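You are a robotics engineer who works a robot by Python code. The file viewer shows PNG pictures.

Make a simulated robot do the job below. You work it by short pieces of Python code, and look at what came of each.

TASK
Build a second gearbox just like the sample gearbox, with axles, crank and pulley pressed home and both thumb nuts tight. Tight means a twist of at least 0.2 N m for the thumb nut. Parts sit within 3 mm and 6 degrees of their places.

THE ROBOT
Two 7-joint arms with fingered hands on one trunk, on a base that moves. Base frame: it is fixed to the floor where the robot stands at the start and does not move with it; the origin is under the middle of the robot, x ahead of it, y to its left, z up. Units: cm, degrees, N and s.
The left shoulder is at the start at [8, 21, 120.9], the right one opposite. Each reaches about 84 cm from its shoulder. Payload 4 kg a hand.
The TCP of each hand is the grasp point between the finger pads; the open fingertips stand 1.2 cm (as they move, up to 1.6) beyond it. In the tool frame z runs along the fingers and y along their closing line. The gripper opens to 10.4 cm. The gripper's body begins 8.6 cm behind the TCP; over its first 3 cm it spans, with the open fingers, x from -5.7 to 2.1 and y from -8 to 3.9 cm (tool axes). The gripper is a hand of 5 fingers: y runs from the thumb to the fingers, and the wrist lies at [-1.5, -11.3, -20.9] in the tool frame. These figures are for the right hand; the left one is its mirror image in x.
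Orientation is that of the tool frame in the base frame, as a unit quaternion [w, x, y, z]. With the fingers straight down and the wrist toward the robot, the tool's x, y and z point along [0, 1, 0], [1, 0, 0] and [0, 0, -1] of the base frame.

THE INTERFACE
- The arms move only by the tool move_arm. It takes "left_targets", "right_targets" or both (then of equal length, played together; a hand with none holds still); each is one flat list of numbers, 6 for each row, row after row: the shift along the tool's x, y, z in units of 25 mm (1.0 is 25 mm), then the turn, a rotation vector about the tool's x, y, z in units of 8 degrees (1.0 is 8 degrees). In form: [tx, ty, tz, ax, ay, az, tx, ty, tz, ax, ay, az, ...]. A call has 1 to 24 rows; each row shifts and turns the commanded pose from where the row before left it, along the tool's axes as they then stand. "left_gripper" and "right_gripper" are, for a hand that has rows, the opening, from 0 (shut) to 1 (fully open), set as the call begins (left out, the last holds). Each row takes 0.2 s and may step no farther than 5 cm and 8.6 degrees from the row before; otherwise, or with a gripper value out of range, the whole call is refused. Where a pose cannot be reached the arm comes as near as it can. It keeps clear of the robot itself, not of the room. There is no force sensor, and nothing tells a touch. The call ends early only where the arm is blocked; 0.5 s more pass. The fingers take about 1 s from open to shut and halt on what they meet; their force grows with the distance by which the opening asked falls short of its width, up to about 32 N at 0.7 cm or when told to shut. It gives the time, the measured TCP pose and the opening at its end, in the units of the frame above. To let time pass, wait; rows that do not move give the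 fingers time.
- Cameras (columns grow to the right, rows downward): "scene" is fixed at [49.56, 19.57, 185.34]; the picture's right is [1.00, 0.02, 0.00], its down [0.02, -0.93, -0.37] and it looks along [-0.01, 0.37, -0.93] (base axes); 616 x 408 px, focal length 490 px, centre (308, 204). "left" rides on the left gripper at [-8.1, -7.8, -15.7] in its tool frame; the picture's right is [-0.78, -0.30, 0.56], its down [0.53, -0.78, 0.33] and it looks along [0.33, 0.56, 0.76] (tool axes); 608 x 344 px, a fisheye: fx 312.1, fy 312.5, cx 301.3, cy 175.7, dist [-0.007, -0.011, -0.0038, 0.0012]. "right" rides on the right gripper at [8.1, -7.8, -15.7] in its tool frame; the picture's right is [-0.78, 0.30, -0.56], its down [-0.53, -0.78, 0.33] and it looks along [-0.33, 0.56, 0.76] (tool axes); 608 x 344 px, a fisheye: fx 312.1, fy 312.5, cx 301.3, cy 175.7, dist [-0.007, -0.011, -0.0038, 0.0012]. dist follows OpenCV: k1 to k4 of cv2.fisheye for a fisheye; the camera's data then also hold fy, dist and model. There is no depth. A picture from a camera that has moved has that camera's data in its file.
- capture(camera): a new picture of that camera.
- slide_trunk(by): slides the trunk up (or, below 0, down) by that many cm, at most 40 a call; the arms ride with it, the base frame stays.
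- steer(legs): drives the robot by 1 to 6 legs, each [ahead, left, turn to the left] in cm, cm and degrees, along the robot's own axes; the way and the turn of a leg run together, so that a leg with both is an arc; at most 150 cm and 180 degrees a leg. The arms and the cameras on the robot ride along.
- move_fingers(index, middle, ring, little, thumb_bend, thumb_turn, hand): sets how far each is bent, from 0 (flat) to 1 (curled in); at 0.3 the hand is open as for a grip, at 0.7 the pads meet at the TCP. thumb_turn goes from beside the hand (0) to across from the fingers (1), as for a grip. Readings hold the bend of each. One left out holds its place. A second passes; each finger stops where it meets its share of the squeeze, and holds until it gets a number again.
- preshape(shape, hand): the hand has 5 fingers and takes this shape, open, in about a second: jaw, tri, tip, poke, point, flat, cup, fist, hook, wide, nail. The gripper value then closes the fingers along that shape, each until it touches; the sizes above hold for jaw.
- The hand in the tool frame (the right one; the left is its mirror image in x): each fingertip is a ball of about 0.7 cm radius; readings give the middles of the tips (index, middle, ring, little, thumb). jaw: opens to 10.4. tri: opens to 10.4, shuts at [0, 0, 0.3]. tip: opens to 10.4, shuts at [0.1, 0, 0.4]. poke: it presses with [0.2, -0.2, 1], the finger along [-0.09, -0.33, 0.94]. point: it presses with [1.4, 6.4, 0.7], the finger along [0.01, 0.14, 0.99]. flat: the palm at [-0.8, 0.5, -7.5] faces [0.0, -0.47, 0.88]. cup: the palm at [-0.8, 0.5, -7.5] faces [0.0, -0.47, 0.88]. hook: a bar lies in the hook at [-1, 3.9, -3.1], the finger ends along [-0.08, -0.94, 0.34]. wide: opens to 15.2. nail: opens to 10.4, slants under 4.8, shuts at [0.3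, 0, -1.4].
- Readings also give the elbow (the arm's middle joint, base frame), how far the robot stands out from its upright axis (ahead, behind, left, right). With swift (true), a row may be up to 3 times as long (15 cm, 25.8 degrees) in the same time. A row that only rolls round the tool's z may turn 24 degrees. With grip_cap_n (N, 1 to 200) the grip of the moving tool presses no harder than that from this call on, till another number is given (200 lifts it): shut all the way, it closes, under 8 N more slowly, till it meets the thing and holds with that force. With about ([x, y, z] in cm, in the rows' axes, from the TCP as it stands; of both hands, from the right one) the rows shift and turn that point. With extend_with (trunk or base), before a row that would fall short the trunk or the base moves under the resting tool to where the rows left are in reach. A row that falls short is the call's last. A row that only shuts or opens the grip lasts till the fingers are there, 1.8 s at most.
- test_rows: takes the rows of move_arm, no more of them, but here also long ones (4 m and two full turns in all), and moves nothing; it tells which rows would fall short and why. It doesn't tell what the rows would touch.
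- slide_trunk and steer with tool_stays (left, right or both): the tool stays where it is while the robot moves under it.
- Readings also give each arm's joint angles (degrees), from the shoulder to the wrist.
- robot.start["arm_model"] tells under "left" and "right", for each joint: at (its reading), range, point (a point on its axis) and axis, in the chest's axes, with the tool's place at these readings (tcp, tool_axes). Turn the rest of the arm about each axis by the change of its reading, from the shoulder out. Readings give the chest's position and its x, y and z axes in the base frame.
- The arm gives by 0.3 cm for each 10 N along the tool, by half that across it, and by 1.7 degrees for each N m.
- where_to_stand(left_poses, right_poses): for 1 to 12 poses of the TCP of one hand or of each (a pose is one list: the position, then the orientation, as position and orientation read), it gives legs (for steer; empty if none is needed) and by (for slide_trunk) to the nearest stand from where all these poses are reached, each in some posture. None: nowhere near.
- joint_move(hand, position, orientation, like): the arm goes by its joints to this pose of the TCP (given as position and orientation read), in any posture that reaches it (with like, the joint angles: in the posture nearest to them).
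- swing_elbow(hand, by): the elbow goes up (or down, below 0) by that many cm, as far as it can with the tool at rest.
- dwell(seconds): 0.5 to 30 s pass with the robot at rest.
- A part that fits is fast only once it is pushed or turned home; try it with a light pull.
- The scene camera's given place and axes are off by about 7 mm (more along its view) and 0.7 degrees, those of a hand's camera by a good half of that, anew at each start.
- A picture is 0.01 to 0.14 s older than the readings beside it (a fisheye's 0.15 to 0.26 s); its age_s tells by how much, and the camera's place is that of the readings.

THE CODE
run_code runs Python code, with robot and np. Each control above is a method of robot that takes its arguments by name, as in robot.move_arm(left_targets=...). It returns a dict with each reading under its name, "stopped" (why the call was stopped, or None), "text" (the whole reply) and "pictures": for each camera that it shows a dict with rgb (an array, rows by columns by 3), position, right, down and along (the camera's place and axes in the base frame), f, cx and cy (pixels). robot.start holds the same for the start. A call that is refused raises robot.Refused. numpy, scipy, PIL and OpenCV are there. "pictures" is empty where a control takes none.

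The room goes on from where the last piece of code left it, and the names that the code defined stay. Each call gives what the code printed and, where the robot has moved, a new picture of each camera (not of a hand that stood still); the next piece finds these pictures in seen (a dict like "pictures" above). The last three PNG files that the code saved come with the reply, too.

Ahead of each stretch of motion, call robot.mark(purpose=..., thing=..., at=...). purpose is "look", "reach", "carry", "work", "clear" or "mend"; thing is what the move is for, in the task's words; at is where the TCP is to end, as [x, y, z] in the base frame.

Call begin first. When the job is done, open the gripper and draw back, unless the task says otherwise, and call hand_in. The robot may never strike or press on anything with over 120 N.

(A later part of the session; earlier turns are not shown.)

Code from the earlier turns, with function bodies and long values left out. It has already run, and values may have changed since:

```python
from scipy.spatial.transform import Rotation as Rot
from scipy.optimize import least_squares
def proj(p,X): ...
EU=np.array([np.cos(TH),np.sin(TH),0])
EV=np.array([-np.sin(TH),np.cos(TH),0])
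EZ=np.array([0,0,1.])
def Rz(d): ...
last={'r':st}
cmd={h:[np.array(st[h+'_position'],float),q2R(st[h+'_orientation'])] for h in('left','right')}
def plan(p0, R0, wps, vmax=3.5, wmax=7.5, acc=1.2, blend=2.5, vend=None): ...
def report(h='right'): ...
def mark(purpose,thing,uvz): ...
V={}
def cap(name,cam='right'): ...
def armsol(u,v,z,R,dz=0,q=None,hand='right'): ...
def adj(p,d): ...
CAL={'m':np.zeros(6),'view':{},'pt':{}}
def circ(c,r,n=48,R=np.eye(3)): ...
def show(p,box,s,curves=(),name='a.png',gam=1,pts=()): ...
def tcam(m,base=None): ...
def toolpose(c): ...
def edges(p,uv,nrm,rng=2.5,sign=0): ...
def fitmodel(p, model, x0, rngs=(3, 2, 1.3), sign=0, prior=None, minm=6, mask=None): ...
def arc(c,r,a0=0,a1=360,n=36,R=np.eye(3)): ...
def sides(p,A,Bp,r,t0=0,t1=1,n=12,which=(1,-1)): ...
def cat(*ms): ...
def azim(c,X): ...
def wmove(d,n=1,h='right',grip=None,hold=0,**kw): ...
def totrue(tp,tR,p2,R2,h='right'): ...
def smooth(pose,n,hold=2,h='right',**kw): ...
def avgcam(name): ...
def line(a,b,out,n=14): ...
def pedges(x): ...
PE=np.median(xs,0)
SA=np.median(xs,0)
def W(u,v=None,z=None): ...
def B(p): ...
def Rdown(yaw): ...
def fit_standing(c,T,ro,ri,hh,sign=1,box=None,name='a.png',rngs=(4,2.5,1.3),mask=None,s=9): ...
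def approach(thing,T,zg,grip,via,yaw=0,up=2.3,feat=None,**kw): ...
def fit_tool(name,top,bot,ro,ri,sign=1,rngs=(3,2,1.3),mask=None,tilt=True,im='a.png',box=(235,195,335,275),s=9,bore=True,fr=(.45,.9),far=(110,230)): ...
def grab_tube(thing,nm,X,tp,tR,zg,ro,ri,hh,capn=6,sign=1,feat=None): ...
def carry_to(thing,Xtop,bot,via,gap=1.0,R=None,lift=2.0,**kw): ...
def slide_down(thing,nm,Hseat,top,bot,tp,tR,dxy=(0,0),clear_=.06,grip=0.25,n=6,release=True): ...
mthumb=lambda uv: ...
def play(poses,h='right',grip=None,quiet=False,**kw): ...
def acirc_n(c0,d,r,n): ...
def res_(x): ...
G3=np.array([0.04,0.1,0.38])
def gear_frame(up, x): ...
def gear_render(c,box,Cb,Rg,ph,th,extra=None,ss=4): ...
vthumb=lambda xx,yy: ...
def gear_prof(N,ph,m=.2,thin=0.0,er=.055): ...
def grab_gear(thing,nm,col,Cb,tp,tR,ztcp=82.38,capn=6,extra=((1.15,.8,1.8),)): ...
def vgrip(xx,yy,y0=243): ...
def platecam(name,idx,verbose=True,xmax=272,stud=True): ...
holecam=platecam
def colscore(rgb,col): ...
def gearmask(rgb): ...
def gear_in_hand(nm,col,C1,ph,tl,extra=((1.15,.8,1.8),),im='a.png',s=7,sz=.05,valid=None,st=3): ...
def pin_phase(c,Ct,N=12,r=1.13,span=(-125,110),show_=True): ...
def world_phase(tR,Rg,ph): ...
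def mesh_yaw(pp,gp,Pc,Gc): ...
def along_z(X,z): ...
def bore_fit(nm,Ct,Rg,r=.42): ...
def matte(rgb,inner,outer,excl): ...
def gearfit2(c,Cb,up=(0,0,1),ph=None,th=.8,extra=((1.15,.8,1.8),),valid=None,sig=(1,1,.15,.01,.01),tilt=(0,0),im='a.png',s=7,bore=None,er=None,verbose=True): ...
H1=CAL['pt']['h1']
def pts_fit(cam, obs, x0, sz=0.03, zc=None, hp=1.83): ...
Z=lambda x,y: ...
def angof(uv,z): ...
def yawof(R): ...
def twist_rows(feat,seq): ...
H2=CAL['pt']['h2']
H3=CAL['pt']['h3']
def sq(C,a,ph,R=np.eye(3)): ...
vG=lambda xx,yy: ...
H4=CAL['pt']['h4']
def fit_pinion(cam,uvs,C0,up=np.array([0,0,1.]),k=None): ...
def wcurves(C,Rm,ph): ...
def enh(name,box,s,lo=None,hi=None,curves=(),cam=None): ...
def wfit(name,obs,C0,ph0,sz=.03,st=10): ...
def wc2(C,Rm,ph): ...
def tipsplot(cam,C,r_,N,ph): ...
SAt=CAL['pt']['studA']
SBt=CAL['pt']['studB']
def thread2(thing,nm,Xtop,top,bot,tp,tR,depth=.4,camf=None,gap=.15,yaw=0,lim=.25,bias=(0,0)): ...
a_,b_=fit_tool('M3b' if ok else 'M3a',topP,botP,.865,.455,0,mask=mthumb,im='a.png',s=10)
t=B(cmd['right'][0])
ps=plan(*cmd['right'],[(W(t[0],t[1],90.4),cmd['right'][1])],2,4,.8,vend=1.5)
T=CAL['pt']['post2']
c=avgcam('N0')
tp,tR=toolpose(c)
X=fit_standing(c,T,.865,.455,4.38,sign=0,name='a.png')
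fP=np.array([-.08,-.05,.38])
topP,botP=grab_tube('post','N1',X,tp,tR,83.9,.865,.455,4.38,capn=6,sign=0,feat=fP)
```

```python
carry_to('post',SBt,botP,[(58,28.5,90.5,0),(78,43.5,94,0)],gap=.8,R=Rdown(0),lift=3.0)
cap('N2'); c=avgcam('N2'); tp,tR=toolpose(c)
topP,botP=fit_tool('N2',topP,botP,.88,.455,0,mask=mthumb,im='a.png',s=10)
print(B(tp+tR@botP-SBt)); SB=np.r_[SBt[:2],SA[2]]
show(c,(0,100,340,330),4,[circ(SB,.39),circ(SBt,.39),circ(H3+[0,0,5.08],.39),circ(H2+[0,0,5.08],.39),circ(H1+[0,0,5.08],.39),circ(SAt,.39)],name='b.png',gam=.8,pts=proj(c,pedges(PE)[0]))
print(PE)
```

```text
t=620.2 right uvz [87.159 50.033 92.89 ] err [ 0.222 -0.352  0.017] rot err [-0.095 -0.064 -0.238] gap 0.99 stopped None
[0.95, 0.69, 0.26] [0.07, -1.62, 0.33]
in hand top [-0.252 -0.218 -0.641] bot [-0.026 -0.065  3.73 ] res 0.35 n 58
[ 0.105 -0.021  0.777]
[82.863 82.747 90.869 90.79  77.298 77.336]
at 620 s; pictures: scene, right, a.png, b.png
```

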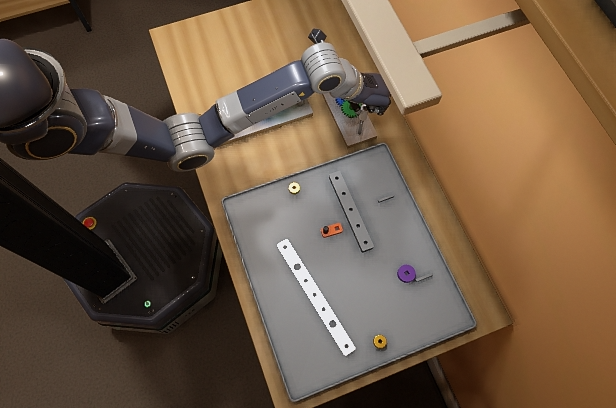

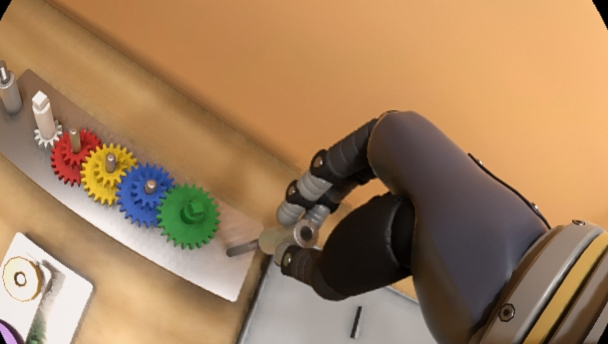

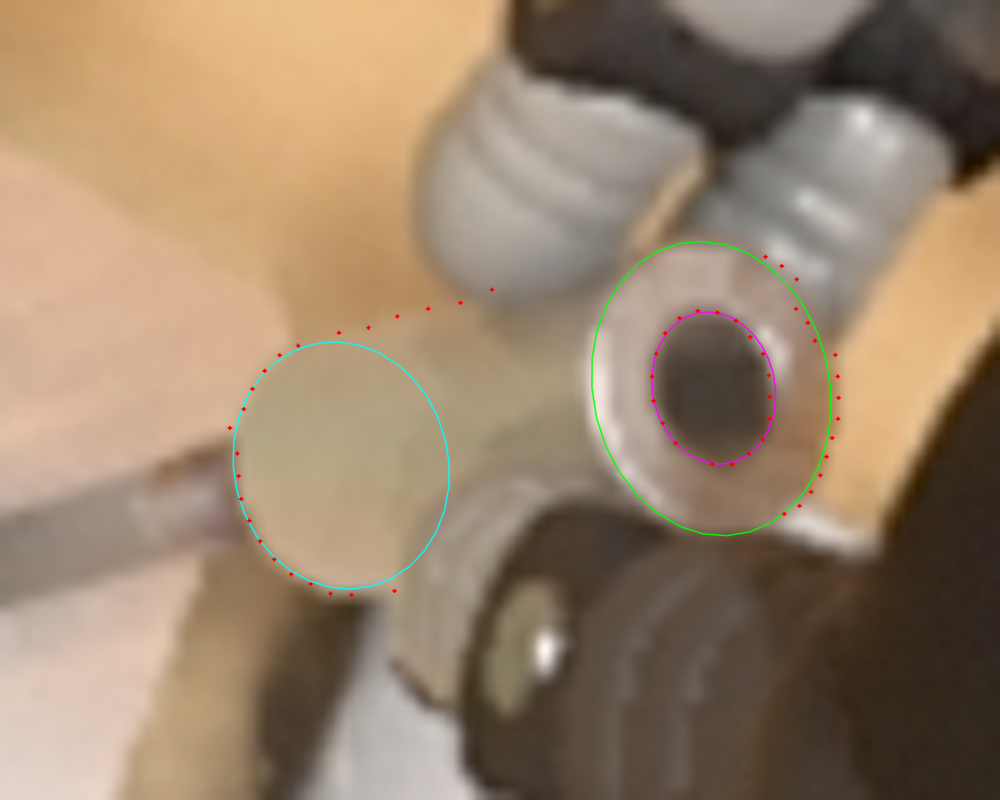

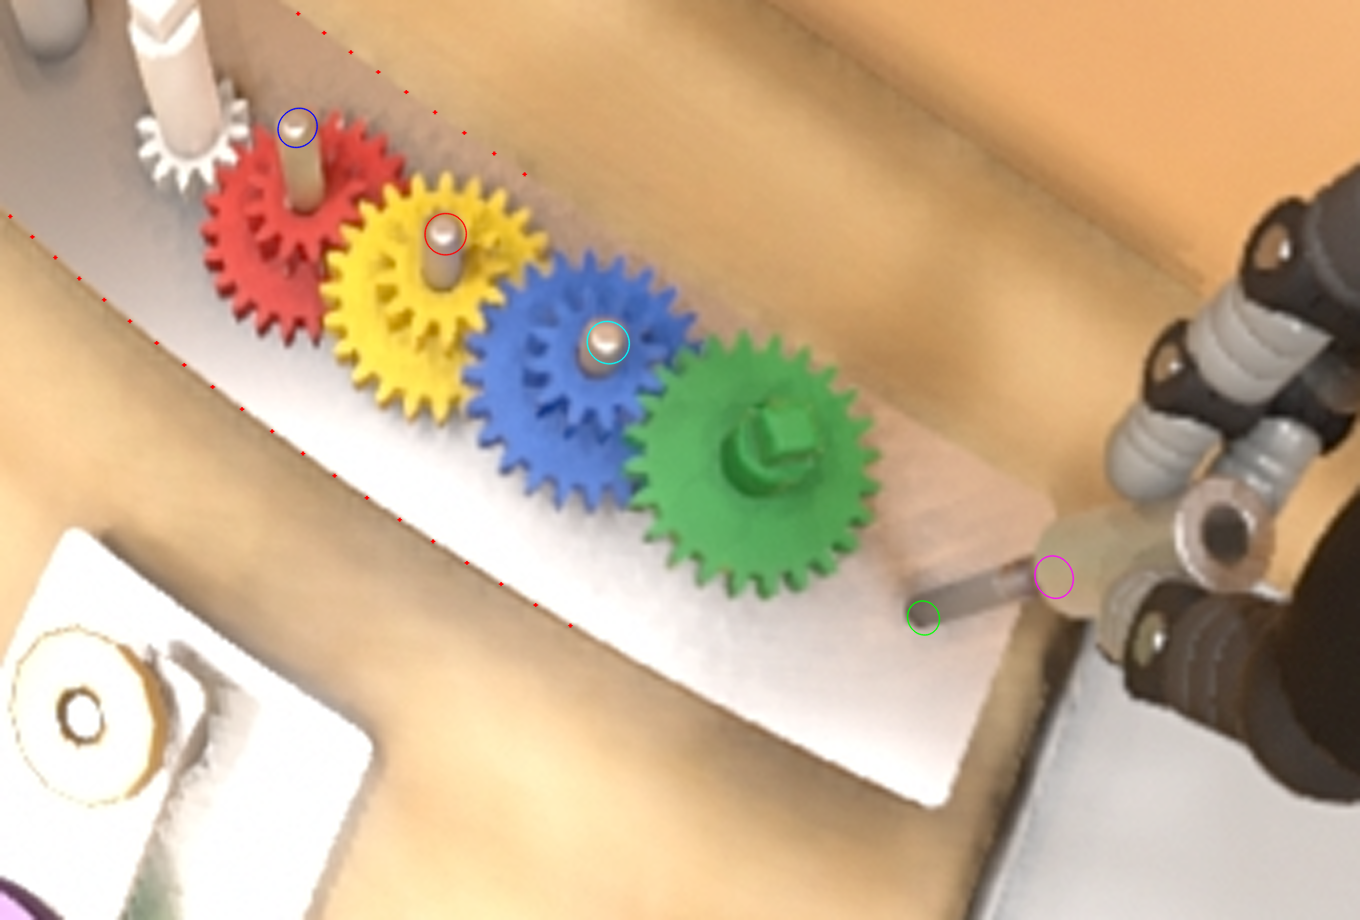

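```python
def pnp(name,model,valid=None,rngs=(4,2.5,1.5,1.2),verbose=True,c0=None,sp=.09,sr=.15):
    c0=c0 or avgcam(name); d=np.zeros(6); a,b,w,sg=model(c0)
    for rg in rngs:
        c=adj(c0,d); uv=proj(c,a); n=proj(c,b)-uv; n/=np.linalg.norm(n,axis=1)[:,None]
        e0,m0=edges(c,uv,n,rg,0); e1,m1_=edges(c,uv,n,rg,1); e=np.where(sg[:,None]>0,e1,e0); m=np.where(sg>0,m1_,m0)
        ok=(m>6)&(uv[:,0]>5)&(uv[:,1]>5)&(uv[:,1]<338)&(uv[:,0]<602)
        if valid is not None: ok&=valid(uv)
        s=least_squares(lambda d:np.r_[d/([sp]*3+[sr]*3),(w*((proj(adj(c0,d),a)-e)*n).sum(1))[ok]/.35],d,loss='soft_l1'); d=s.x
    c=adj(c0,d); CAL['C'][name]=c; CAL['e']=e[ok]
    if verbose: print('pnp',name,d,'med %.2f n %d'%(np.median(np.abs(((proj(c,a)-e)*n).sum(1))[ok]),ok.sum()))
    return c
def mk(*items):
    a,b=cat(*[i[0] for i in items]); return a,b,np.concatenate([np.full(len(i[0][0]),i[1]) for i in items]),np.concatenate([np.full(len(i[0][0]),i[2]) for i in items])
def tiparcs(c,idx=(1,2,3)):
    out=[]
    for i in idx:
        P=CAL['pt']['h%d'%i]+[0,0,5.08]; az=azim(c,P); out.append((arc(P,.39,az+90,az+270,8),.8,0))
    return out
m0=lambda c:mk((pedges(PE),.45,0),*tiparcs(c))
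c=pnp('N2',m0,valid=lambda uv:uv[:,0]<250)
def studmodel(c,P,t1=.55):
    az=azim(c,P); return cat(arc(P,.39,az-80,az+80,10),sides(c,P,P+[0,0,6.5],.39,.05,t1,10))
x,e,res=fitmodel(c,lambda x:studmodel(c,np.r_[x,SB[2]]),SB[:2],sign=1,minm=4); print(B(np.r_[x,SB[2]]),B(SB),res,len(e))
show(c,(205,205,325,305),9,[circ(np.r_[x,SB[2]],.39),circ(np.r_[x,SBt[2]],.39)],name='a.png',gam=1.1,pts=e)
show(c,(0,100,250,290),5,[circ(H3+[0,0,5.08],.39),circ(H2+[0,0,5.08],.39),circ(H1+[0,0,5.08],.39),circ(SAt,.39),circ(H4+[0,0,5.25],.72),sq(H4+[0,0,6.3],.9,-27)],name='b.png',gam=.8,pts=CAL['e'])
```

```text
pnp N2 [ 0.154 -0.014 -0.061 -0.123 -0.049 -0.057] med 0.17 n 58
[86.986 50.048 81.797] [86.893 50.073 81.797] 0.06897764923288434 30
at 620 s; pictures: a.png, b.png
```

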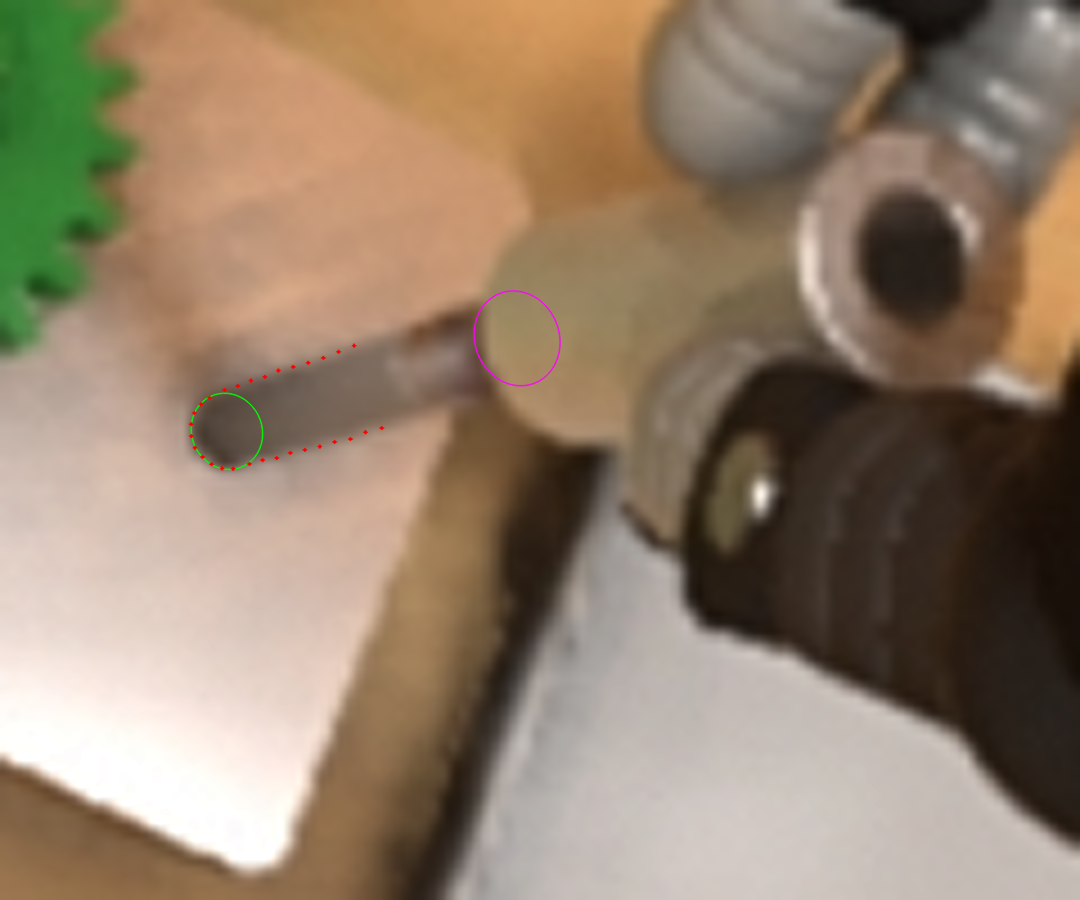

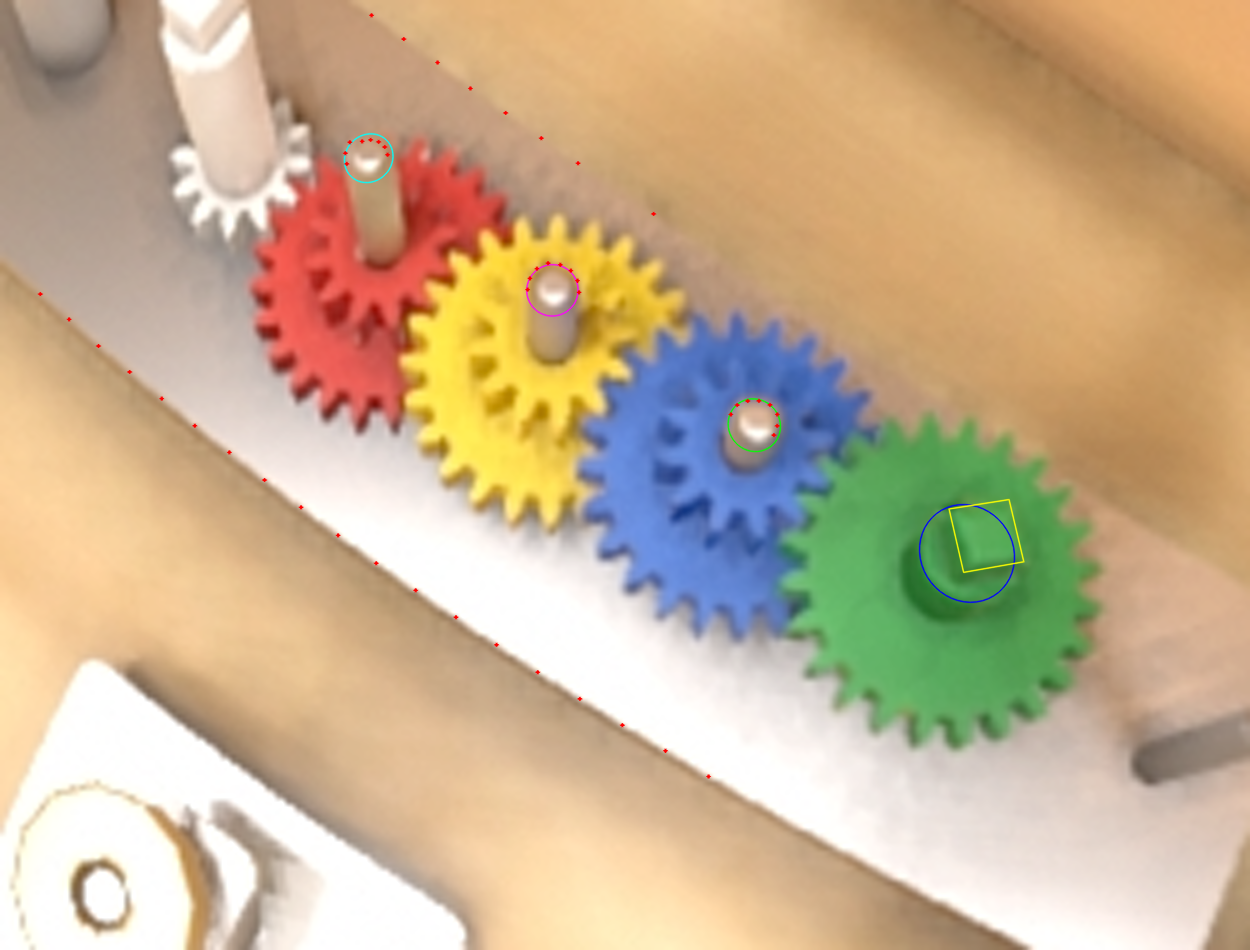

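```python
SB=W(86.95,50.06,81.797); SBt=SB+[0,0,6.54]; CAL['pt']['studB']=SBt
mB=lambda c:mk((pedges(PE),.35,0),*tiparcs(c,(2,3)),(studmodel(c,SB,.5),1,1))
camB=lambda n:pnp(n,mB,valid=lambda uv:uv[:,0]<256)
c=camB('N2'); tp,tR=toolpose(c)
c,tp,tR,ok=thread2('post','N3',SBt,topP,botP,tp,tR,camf=camB)
a_,b_=fit_tool('N3b' if ok else 'N3a',topP,botP,.88,.455,0,mask=mthumb,im='a.png',s=10)
```

```text
pnp N2 [ 0.096  0.    -0.042 -0.173  0.029 -0.01 ] med 0.08 n 80
pnp N3a [ 0.157 -0.001 -0.017 -0.138 -0.095 -0.032] med 0.10 n 80
at tip [0.011 0.146 0.383] tilt [0.007 0.383]
t=623.2 right uvz [87.144 50.395 91.51 ] err [ 0.091 -0.152  0.134] rot err [ 0.216 -0.085 -0.398] gap 0.96 stopped None
[0.97, 0.72, 0.35] [0.07, -1.62, 0.33]
pnp N3b [ 0.079 -0.     0.029 -0.095 -0.025 -0.071] med 0.10 n 79
in [-0.032  0.017 -0.605]
in hand top [-0.298 -0.142 -0.641] bot [-0.086 -0.081  3.733] res 0.22 n 58
at 623 s; pictures: scene, right, a.png
```

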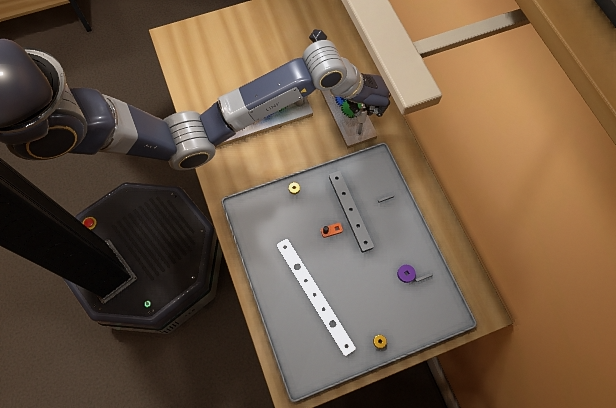

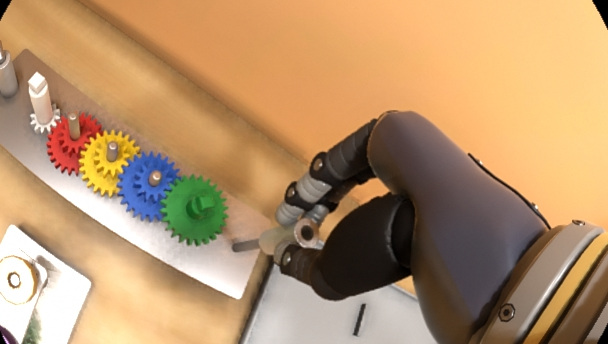

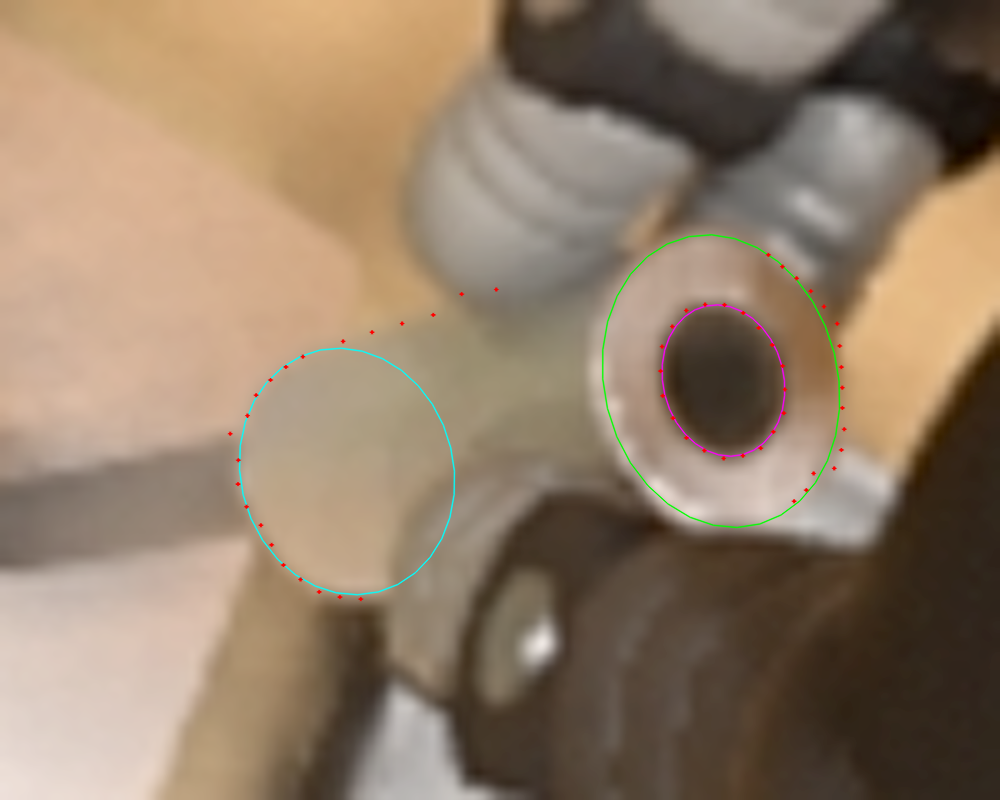

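```python
slide_down('post','N4',SB,a_,b_,tp,tR,dxy=(-.02,0.0),clear_=0.12,n=9,release=False); wmove((0,0,0),1,quiet=True); report()
cap('N4'); c=pnp('N4',m0,valid=lambda uv:uv[:,0]<250); tp,tR=toolpose(c); print(B(tp+tR@b_-SB))
show(c,(200,170,360,300),6,[circ(SB,.88),circ(SB+[0,0,4.38],.88),circ(SBt,.39)],name='a.png',gam=.9)
P3=CAL['pt']['p3']; d=B(CAL['pt']['p0']-CAL['pt']['p6']); ywP=np.degrees(np.arctan2(-d[0],d[1])); print(B(P3),ywP,np.linalg.norm(d),np.linalg.norm(SAt-SBt))
for z in (81.6,85,91): print(armsol(*B(P3)[:2],z,Rdown(ywP))[:2])
print([ (j['range']) for j in robot.start['arm_model']['right']['joints']] if 'joints' in robot.start['arm_model']['right'] else robot.start['arm_model']['right'])
```

```text
t=625.4 right uvz [87.145 50.319 85.61 ] err [ 0.112 -0.228  0.05 ] rot err [ 0.216 -0.085 -0.398] gap 0.69 stopped None
[0.97, 0.72, 0.35] [0.07, -1.62, 0.33]
t=625.7 right uvz [87.145 50.319 85.6  ] err [ 0.112 -0.228  0.04 ] rot err [ 0.216 -0.085 -0.398] gap 0.69 stopped None
pnp N4 [ 0.129 -0.033 -0.038 -0.134 -0.082  0.017] med 0.16 n 55
[-0.042 -0.058  0.132]
[62.528 17.345 81.212] 10.699793248043614 24.974077343578873 25.030730551922936
(array([ 54.281,  22.602,  32.702,  74.73 ,  24.072, -85.428, -77.413]), np.float64(0.0017799255092266295))
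(array([ 54.325,  24.013,  32.102,  79.642,  23.369, -90.739, -74.303]), np.float64(0.0016587804641908298))
(array([  55.291,   28.096,   30.425,   86.49 ,   22.195, -100.085,  -69.262]), np.float64(0.0014945808364040872))
{'at': [-35.3, 61.95, -2.93, 75.95, -19.68, -106.22, 26.47], 'range': [[-107.0, 107.0], [-66.0, 124.0], [-147.0, 147.0], [2.0, 147.0], [-164.0, 164.0], [-115.0, 115.0], [-172.0, 172.0]], 'point': [[7.77, -21.29, 6.97], [7.78, -21.28, -0.03], [14.27, -16.68, -4.24], [28.71, -6.57, -15.83], [32.44, -3.32, -7.36], [42.98, 5.37, 7.79], [47.21, 5.38, 2.21]], 'axis': [[0.0018, 0.0023, -1.0], [0.5779, -0.8161, -0.0008], [0.7211, 0.5111, -0.4678], [0.5967, -0.8012, 0.0444], [0.5166, 0.4259, 0.7428], [0.3551, -0.896, 0.2668], [0.6038, 0.0019, -0.7971]], 'slides': [False, False, False, False, False, False, False], 'tcp': [54.38, 6.92, -13.1], 'tool_axes': [[0.0002, 1.0, 0.0026], [1.0, -0.0002, 0.0025], [0.0025, 0.0026, -1.0]]}
at 626 s; pictures: scene, right, a.png
```

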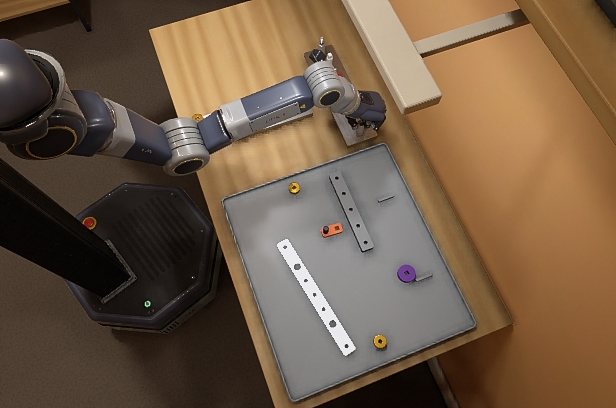

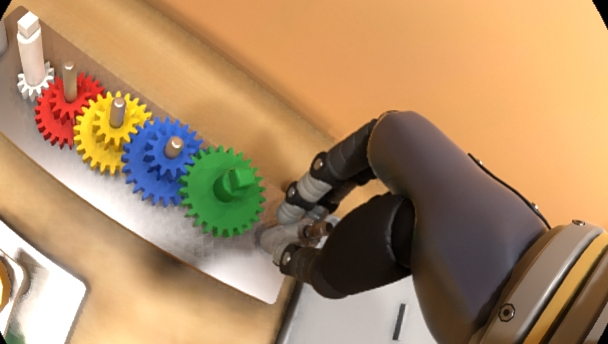

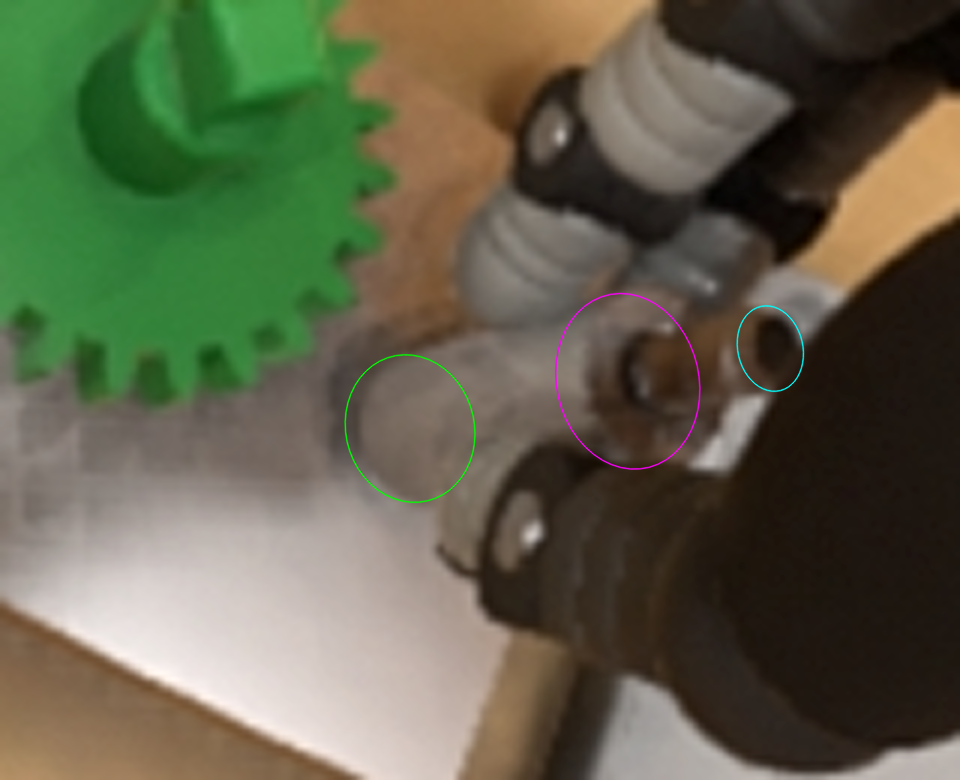

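```python
t=B(cmd['right'][0])-[0,0,.18]; mark('carry','post',t); r=wmove((0,0,-.18),1,quiet=True)
mark('clear','post',(t[0],t[1],90.4)); r=wmove((0,0,0),1,grip=0.3,quiet=True)
ps=plan(*cmd['right'],[(W(t[0],t[1],90.2),cmd['right'][1])],2,4,.8,vend=1.5); r=play(ps+[ps[-1]],quiet=True); cap('N5')
r=approach('top plate',P3,81.3,0.45,[(t[0]-1.5,t[1]-2.5,91,0),(65,21,88,ywP)],yaw=ywP,up=2.2,feat=G3)
cap('P0'); c=avgcam('P0'); tp,tR=toolpose(c); print(r['right_fingertips'])
show(c,(60,100,460,344),3.2,[circ(CAL['pt']['p%d'%i],.8 if i in(1,5) else .45) for i in range(7)],name='a.png',gam=1)
show(V['N5'],(100,120,360,300),5,name='b.png',gam=.8)
```

```text
t=633.3 right uvz [62.187 17.455 83.86 ] err [-0.08  -0.032 -0.02 ] rot err [ 0.234 -0.105 -0.186] gap 4.2 stopped None
[[0.96, 2.96, 0.37], [-0.82, 2.99, 0.46], [-2.52, -0.7, -5.53], [-3.56, -0.82, -6.18], [-0.19, -3.14, 0.36]]
at 633 s; pictures: scene, right, a.png, b.png
```

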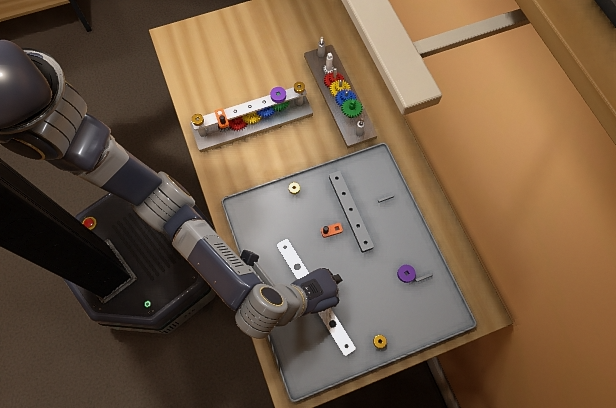

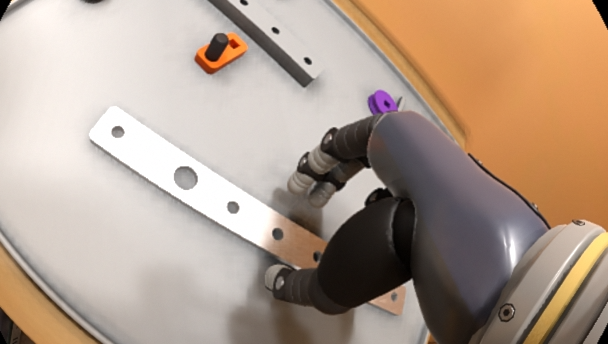

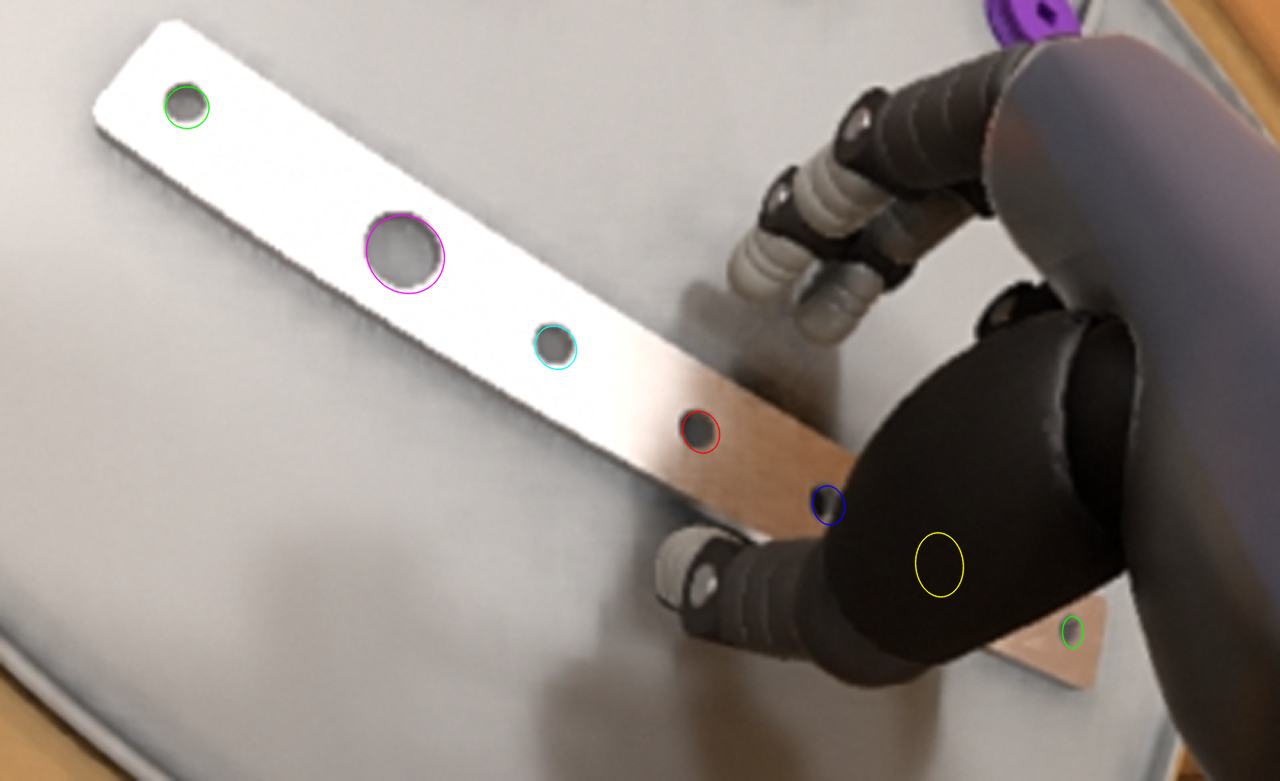

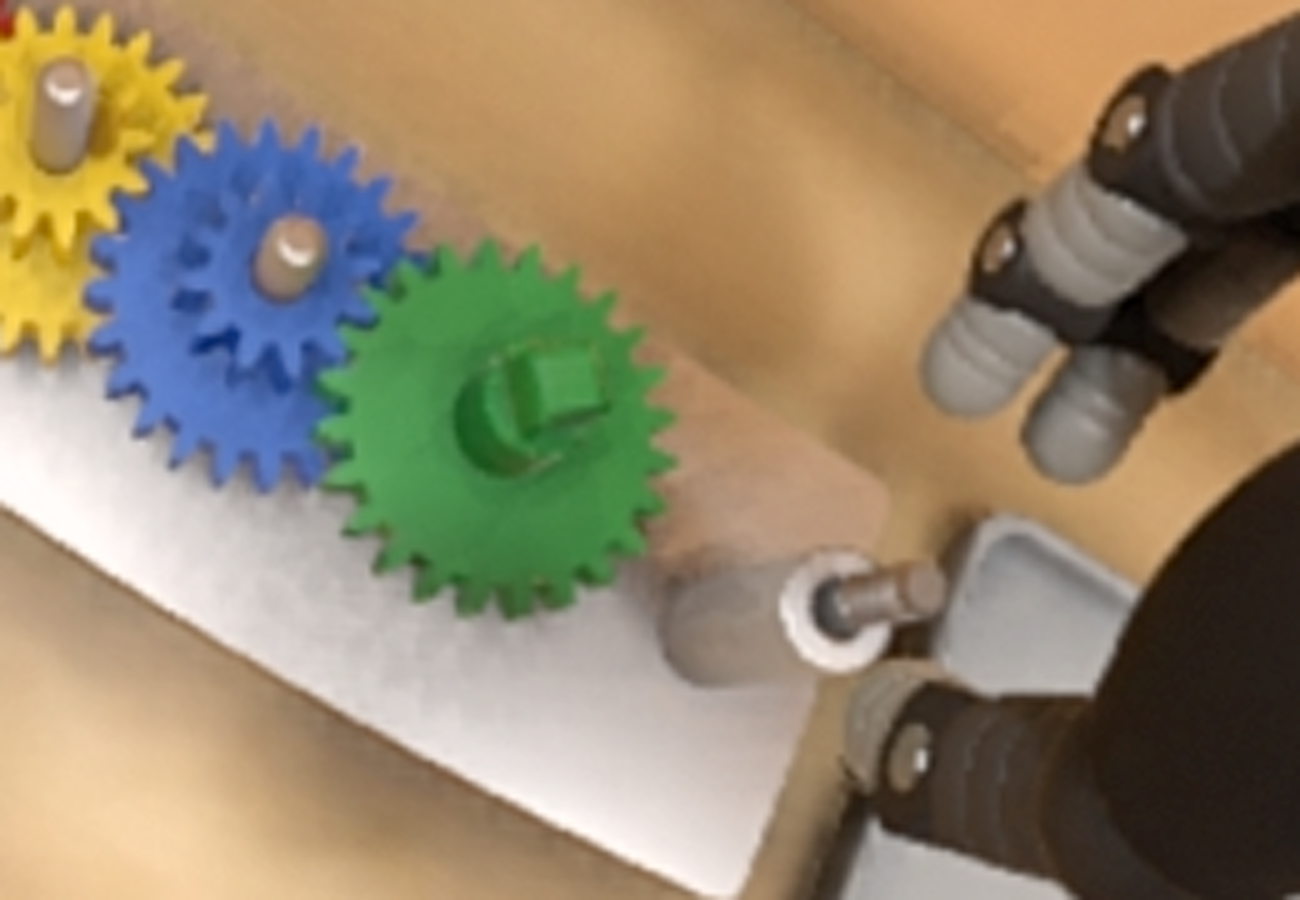

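```python
HX=[12.5,7.2,3.6,0,-3.6,-7.2,-12.5]
def plate_pts(C,Rm,w=1.5,L=14.2,rs=(.44,.78,.43),holes=(0,1,2,3,6),th=.65):
    # plate frame: x long (+ = far end), z up, top face z=0, y = z cross x (toward -u)
    items=[]
    for i in holes:
        r_=rs[0] if i in(0,6) else rs[1] if i in (1,5) else rs[2]
        items.append(arc([HX[i],0,0],r_,0,360,20))
    items.append(line(np.array([2.,-w,0]),np.array([13.4,-w,0]),np.array([0,-1.,0]),20))
    items.append(line(np.array([2.,w,0]),np.array([13.4,w,0]),np.array([0,1.,0]),20))
    items.append(line(np.array([L,-1,0]),np.array([L,1,0]),np.array([1.,0,0]),6))
    a,b=cat(*items); return C+a@Rm.T,C+b@Rm.T
def Rplate(yaw): return np.c_[Rz(yaw)@EV,-(Rz(yaw)@EU),EZ]
f=lambda x:plate_pts(np.r_[x[:2],P3[2]],Rplate(x[2]),x[3],x[4],x[5:8])
x,e,res=fitmodel(c,f,np.r_[P3[:2],ywP,1.5,14.2,.44,.78,.43],rngs=(4,2.5,1.3))
print(B(np.r_[x[:2],P3[2]]),x[2:],res,len(e)); PP=x.copy()
C=np.r_[x[:2],P3[2]]; Rm=Rplate(x[2])
def plate_curves(C,Rm,w=1.5,L=14.2,th=.65):
    o=np.array([[L,w,0],[L,-w,0],[-L,-w,0],[-L,w,0],[L,w,0]]); o=np.vstack([np.linspace(o[i],o[i+1],20) for i in range(4)])
    return [(C+o@Rm.T,0),(C+(o-[0,0,th])@Rm.T,1)]+[(circ(C+Rm[:,0]*HX[i],.78 if i in(1,5) else .43,R=Rm),2) for i in range(7)]
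show(c,(80,95,420,325),4,plate_curves(C,Rm,x[3],x[4]),name='a.png',pts=e)
show(c,(80,95,200,200),9,plate_curves(C,Rm,x[3],x[4]),name='b.png',pts=e)
```

```text
[62.528 17.45  81.212] [10.612  1.425 13.999  0.422  0.79   0.428] 0.14338212186679672 146
at 633 s; pictures: a.png, b.png
```

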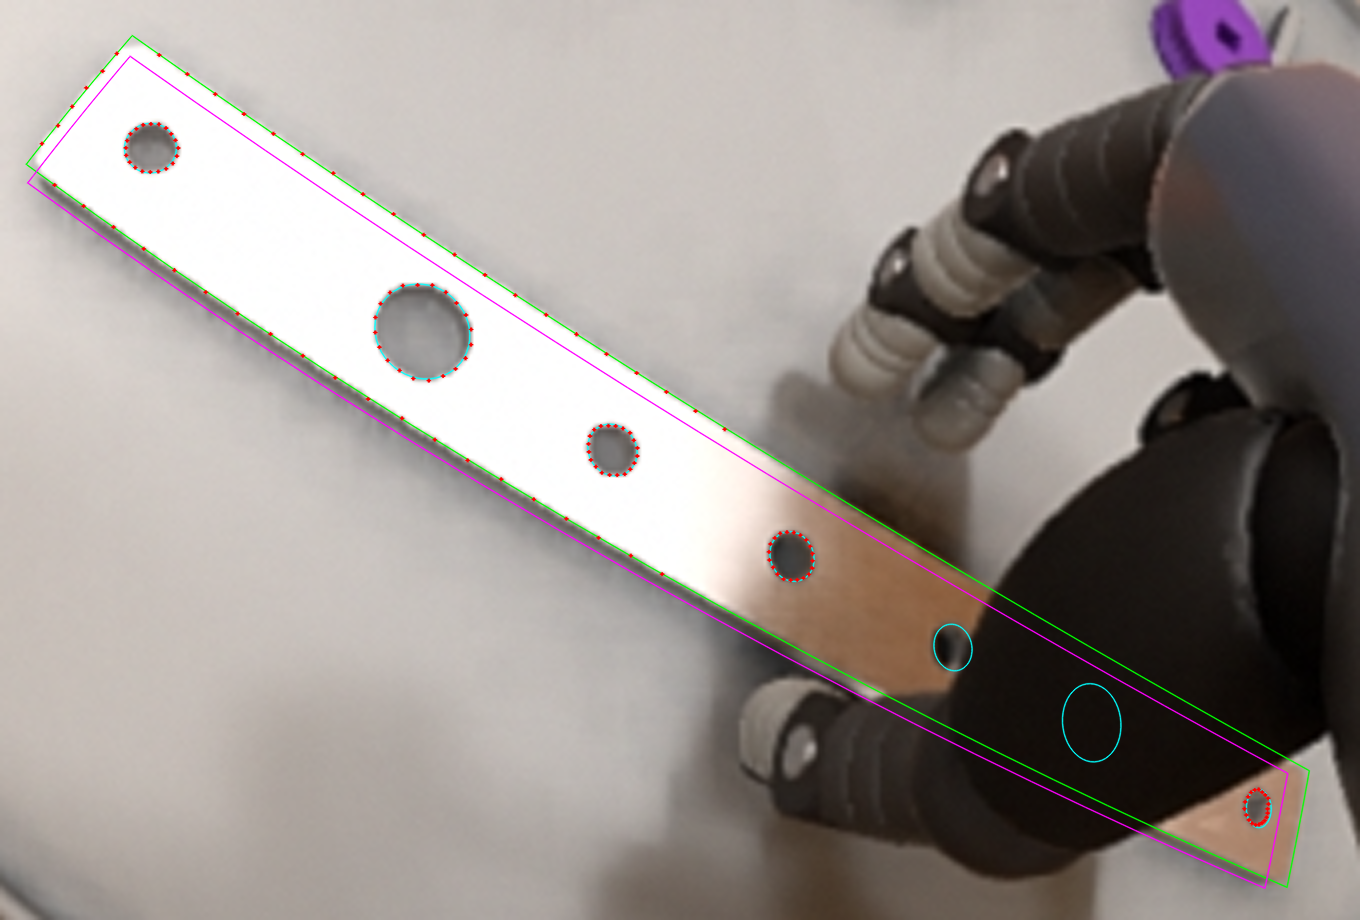

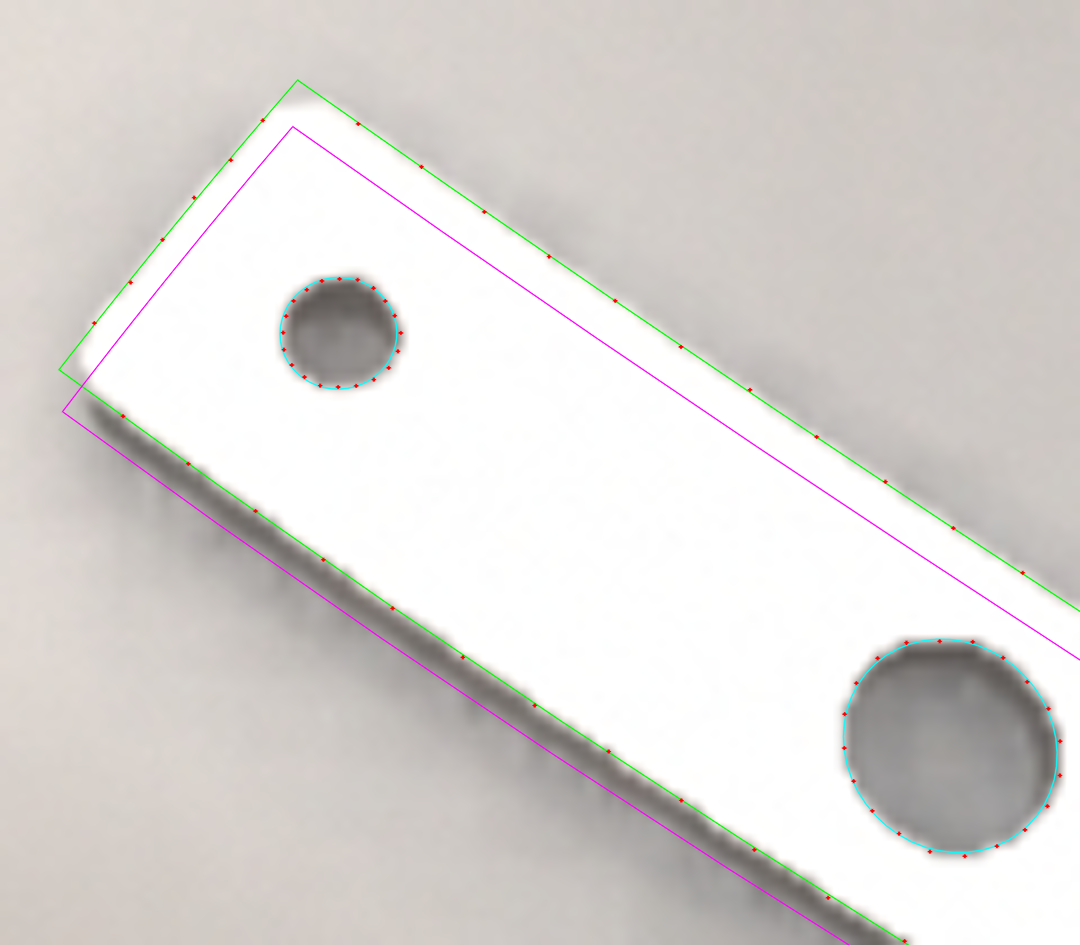

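```python
f=lambda x:plate_pts(np.r_[x[:2],x[3]],Rplate(x[2]),1.42,14.0,(.425,.79,.428))
x,e,res=fitmodel(c,f,np.r_[PP[:3],81.2],rngs=(2,1.3)); print(B(np.r_[x[:2],x[3]]),x[2],res)
Cp=np.r_[PP[:2],81.2]
fT=np.array([0.0,-.08,1.13])
Rt=Rdown(PP[2])@Rot.from_euler('x',-1,degrees=True).as_matrix()
pz=totrue(tp,tR,np.r_[Cp[:2],80.52]-Rt@fT,Rt); mark('reach','top plate',B(pz[0])); r=smooth(pz,5,hold=2); print(r['right_fingertips'])
cap('P1o'); c=avgcam('P1o'); tp,tR=toolpose(c)
def plate_in_hand(nm,C,Rm,im='a.png',holes=(0,1,2,3,6),rngs=(4,2.5,1.3),mask=None,w=1.42,box=(40,70,440,344),s=3.4):
    q=tcam(CAL['m'],V[nm]); RM=lambda x:Rot.from_rotvec(np.radians(x[3:6])).as_matrix()@Rm
    x,e,res=fitmodel(q,lambda x:plate_pts(C+x[:3],RM(x),w,14.0,(.43,.795,.43),holes),np.zeros(6),rngs=rngs,prior=lambda x:x/[1,1,.5,2,5,5],mask=mask)
    C2=C+x[:3]; R2=RM(x); print('plate in hand',C2,'delta',x,'res %.2f n %d'%(res,len(e)))
    if im: show(q,box,s,plate_curves(C2,R2,1.4,14.0,.6),name=im,pts=e)
    return C2,R2
Ch,Rh=plate_in_hand('P1o',tR.T@(Cp-tp),tR.T@Rplate(PP[2]))
```

```text
[62.545 17.45  81.17 ] 10.601385597492117 0.13338812191476823
t=635.0 right uvz [62.65  17.506 81.58 ] err [ 0.046 -0.076 -0.108] rot err [ 0.098  0.134 -0.201] gap 4.53 stopped None
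[[0.96, 2.96, 0.37], [-0.82, 2.99, 0.46], [-2.52, -0.7, -5.53], [-3.56, -0.82, -6.18], [-0.05, -3.08, 0.29]]
plate in hand [-0.083 -0.097  0.534] delta [ 0.003  0.008  0.1   -0.703  0.253 -0.131] res 0.16 n 146
at 635 s; pictures: scene, right, a.png
```

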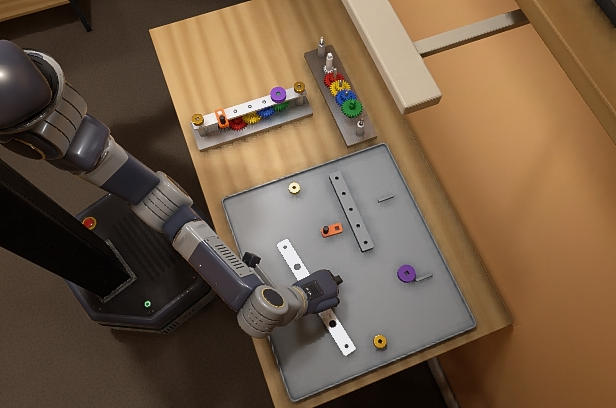

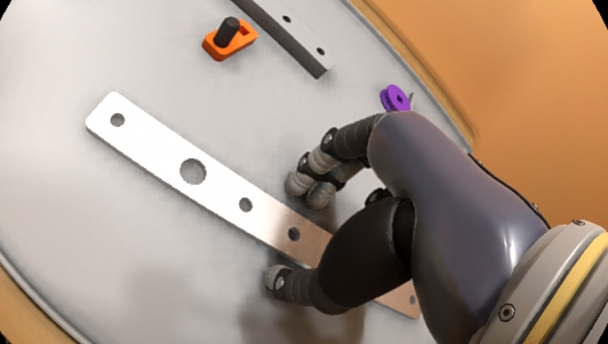

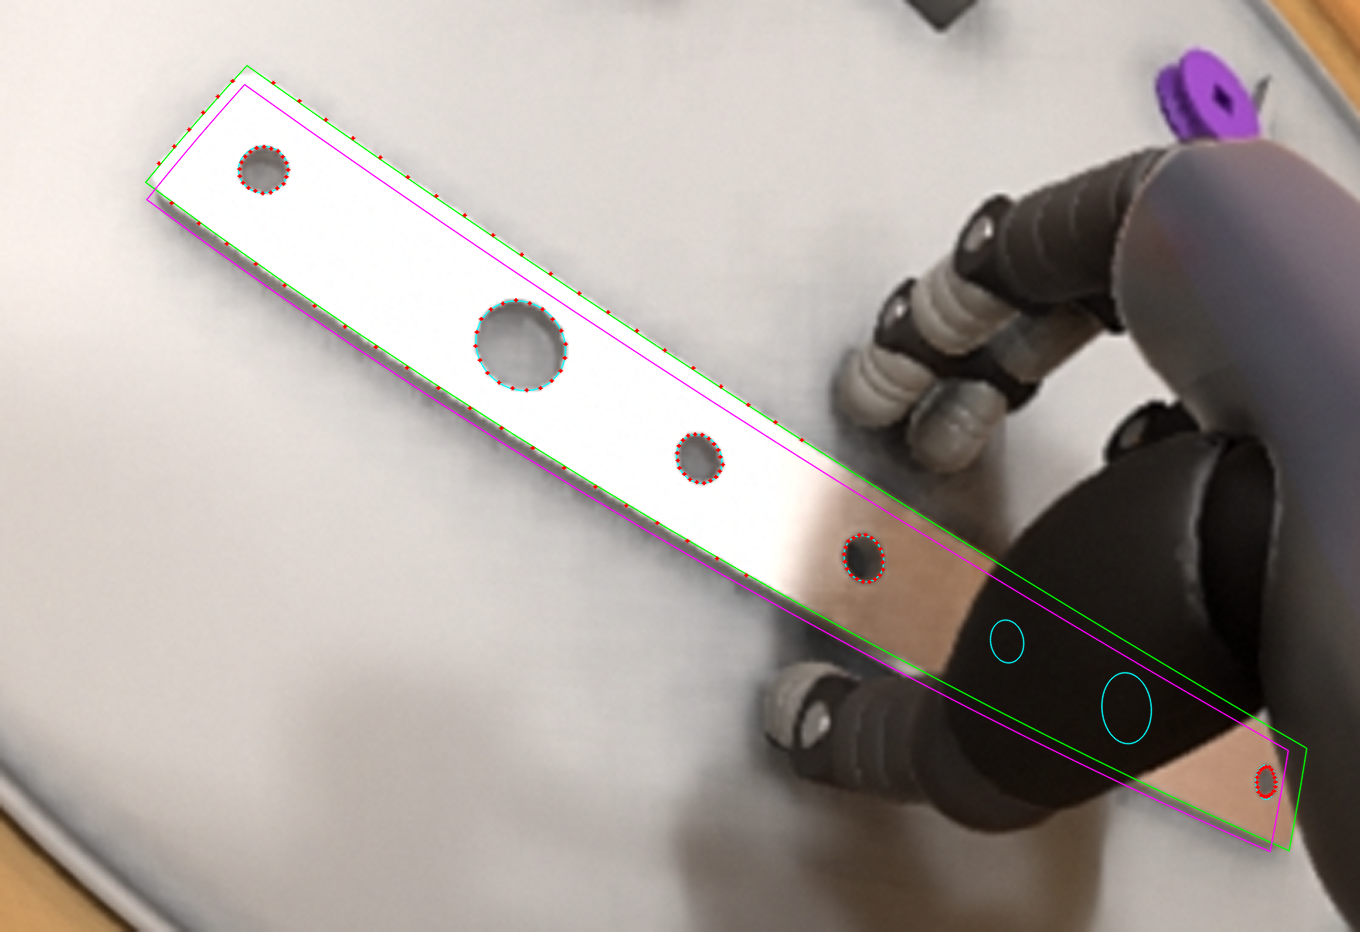

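```python
mark('reach','top plate',B(cmd['right'][0])-[0,0,.14])
r=wmove((0,0,-.14),1,quiet=True); r=wmove((0,0,0),1,grip=0,grip_cap_n=14,hold=1); print(r['right_fingertips'])
cap('P1'); Ch,Rh=plate_in_hand('P1',Ch,Rh,holes=(0,1,2,3))
```

```text
t=636.2 right uvz [62.497 17.395 81.7  ] err [-0.107 -0.187  0.152] rot err [-0.063  0.15  -0.302] gap 2.54 stopped None
[[0.88, 1.79, 0.31], [-0.84, 1.76, 0.34], [-2.52, -0.7, -5.53], [-3.56, -0.82, -6.18], [-0.02, -2.5, 0.41]]
plate in hand [-0.057 -0.034  0.531] delta [ 0.026  0.062 -0.003 -0.064  0.155 -0.257] res 0.12 n 126
at 636 s; pictures: scene, right, a.png
```

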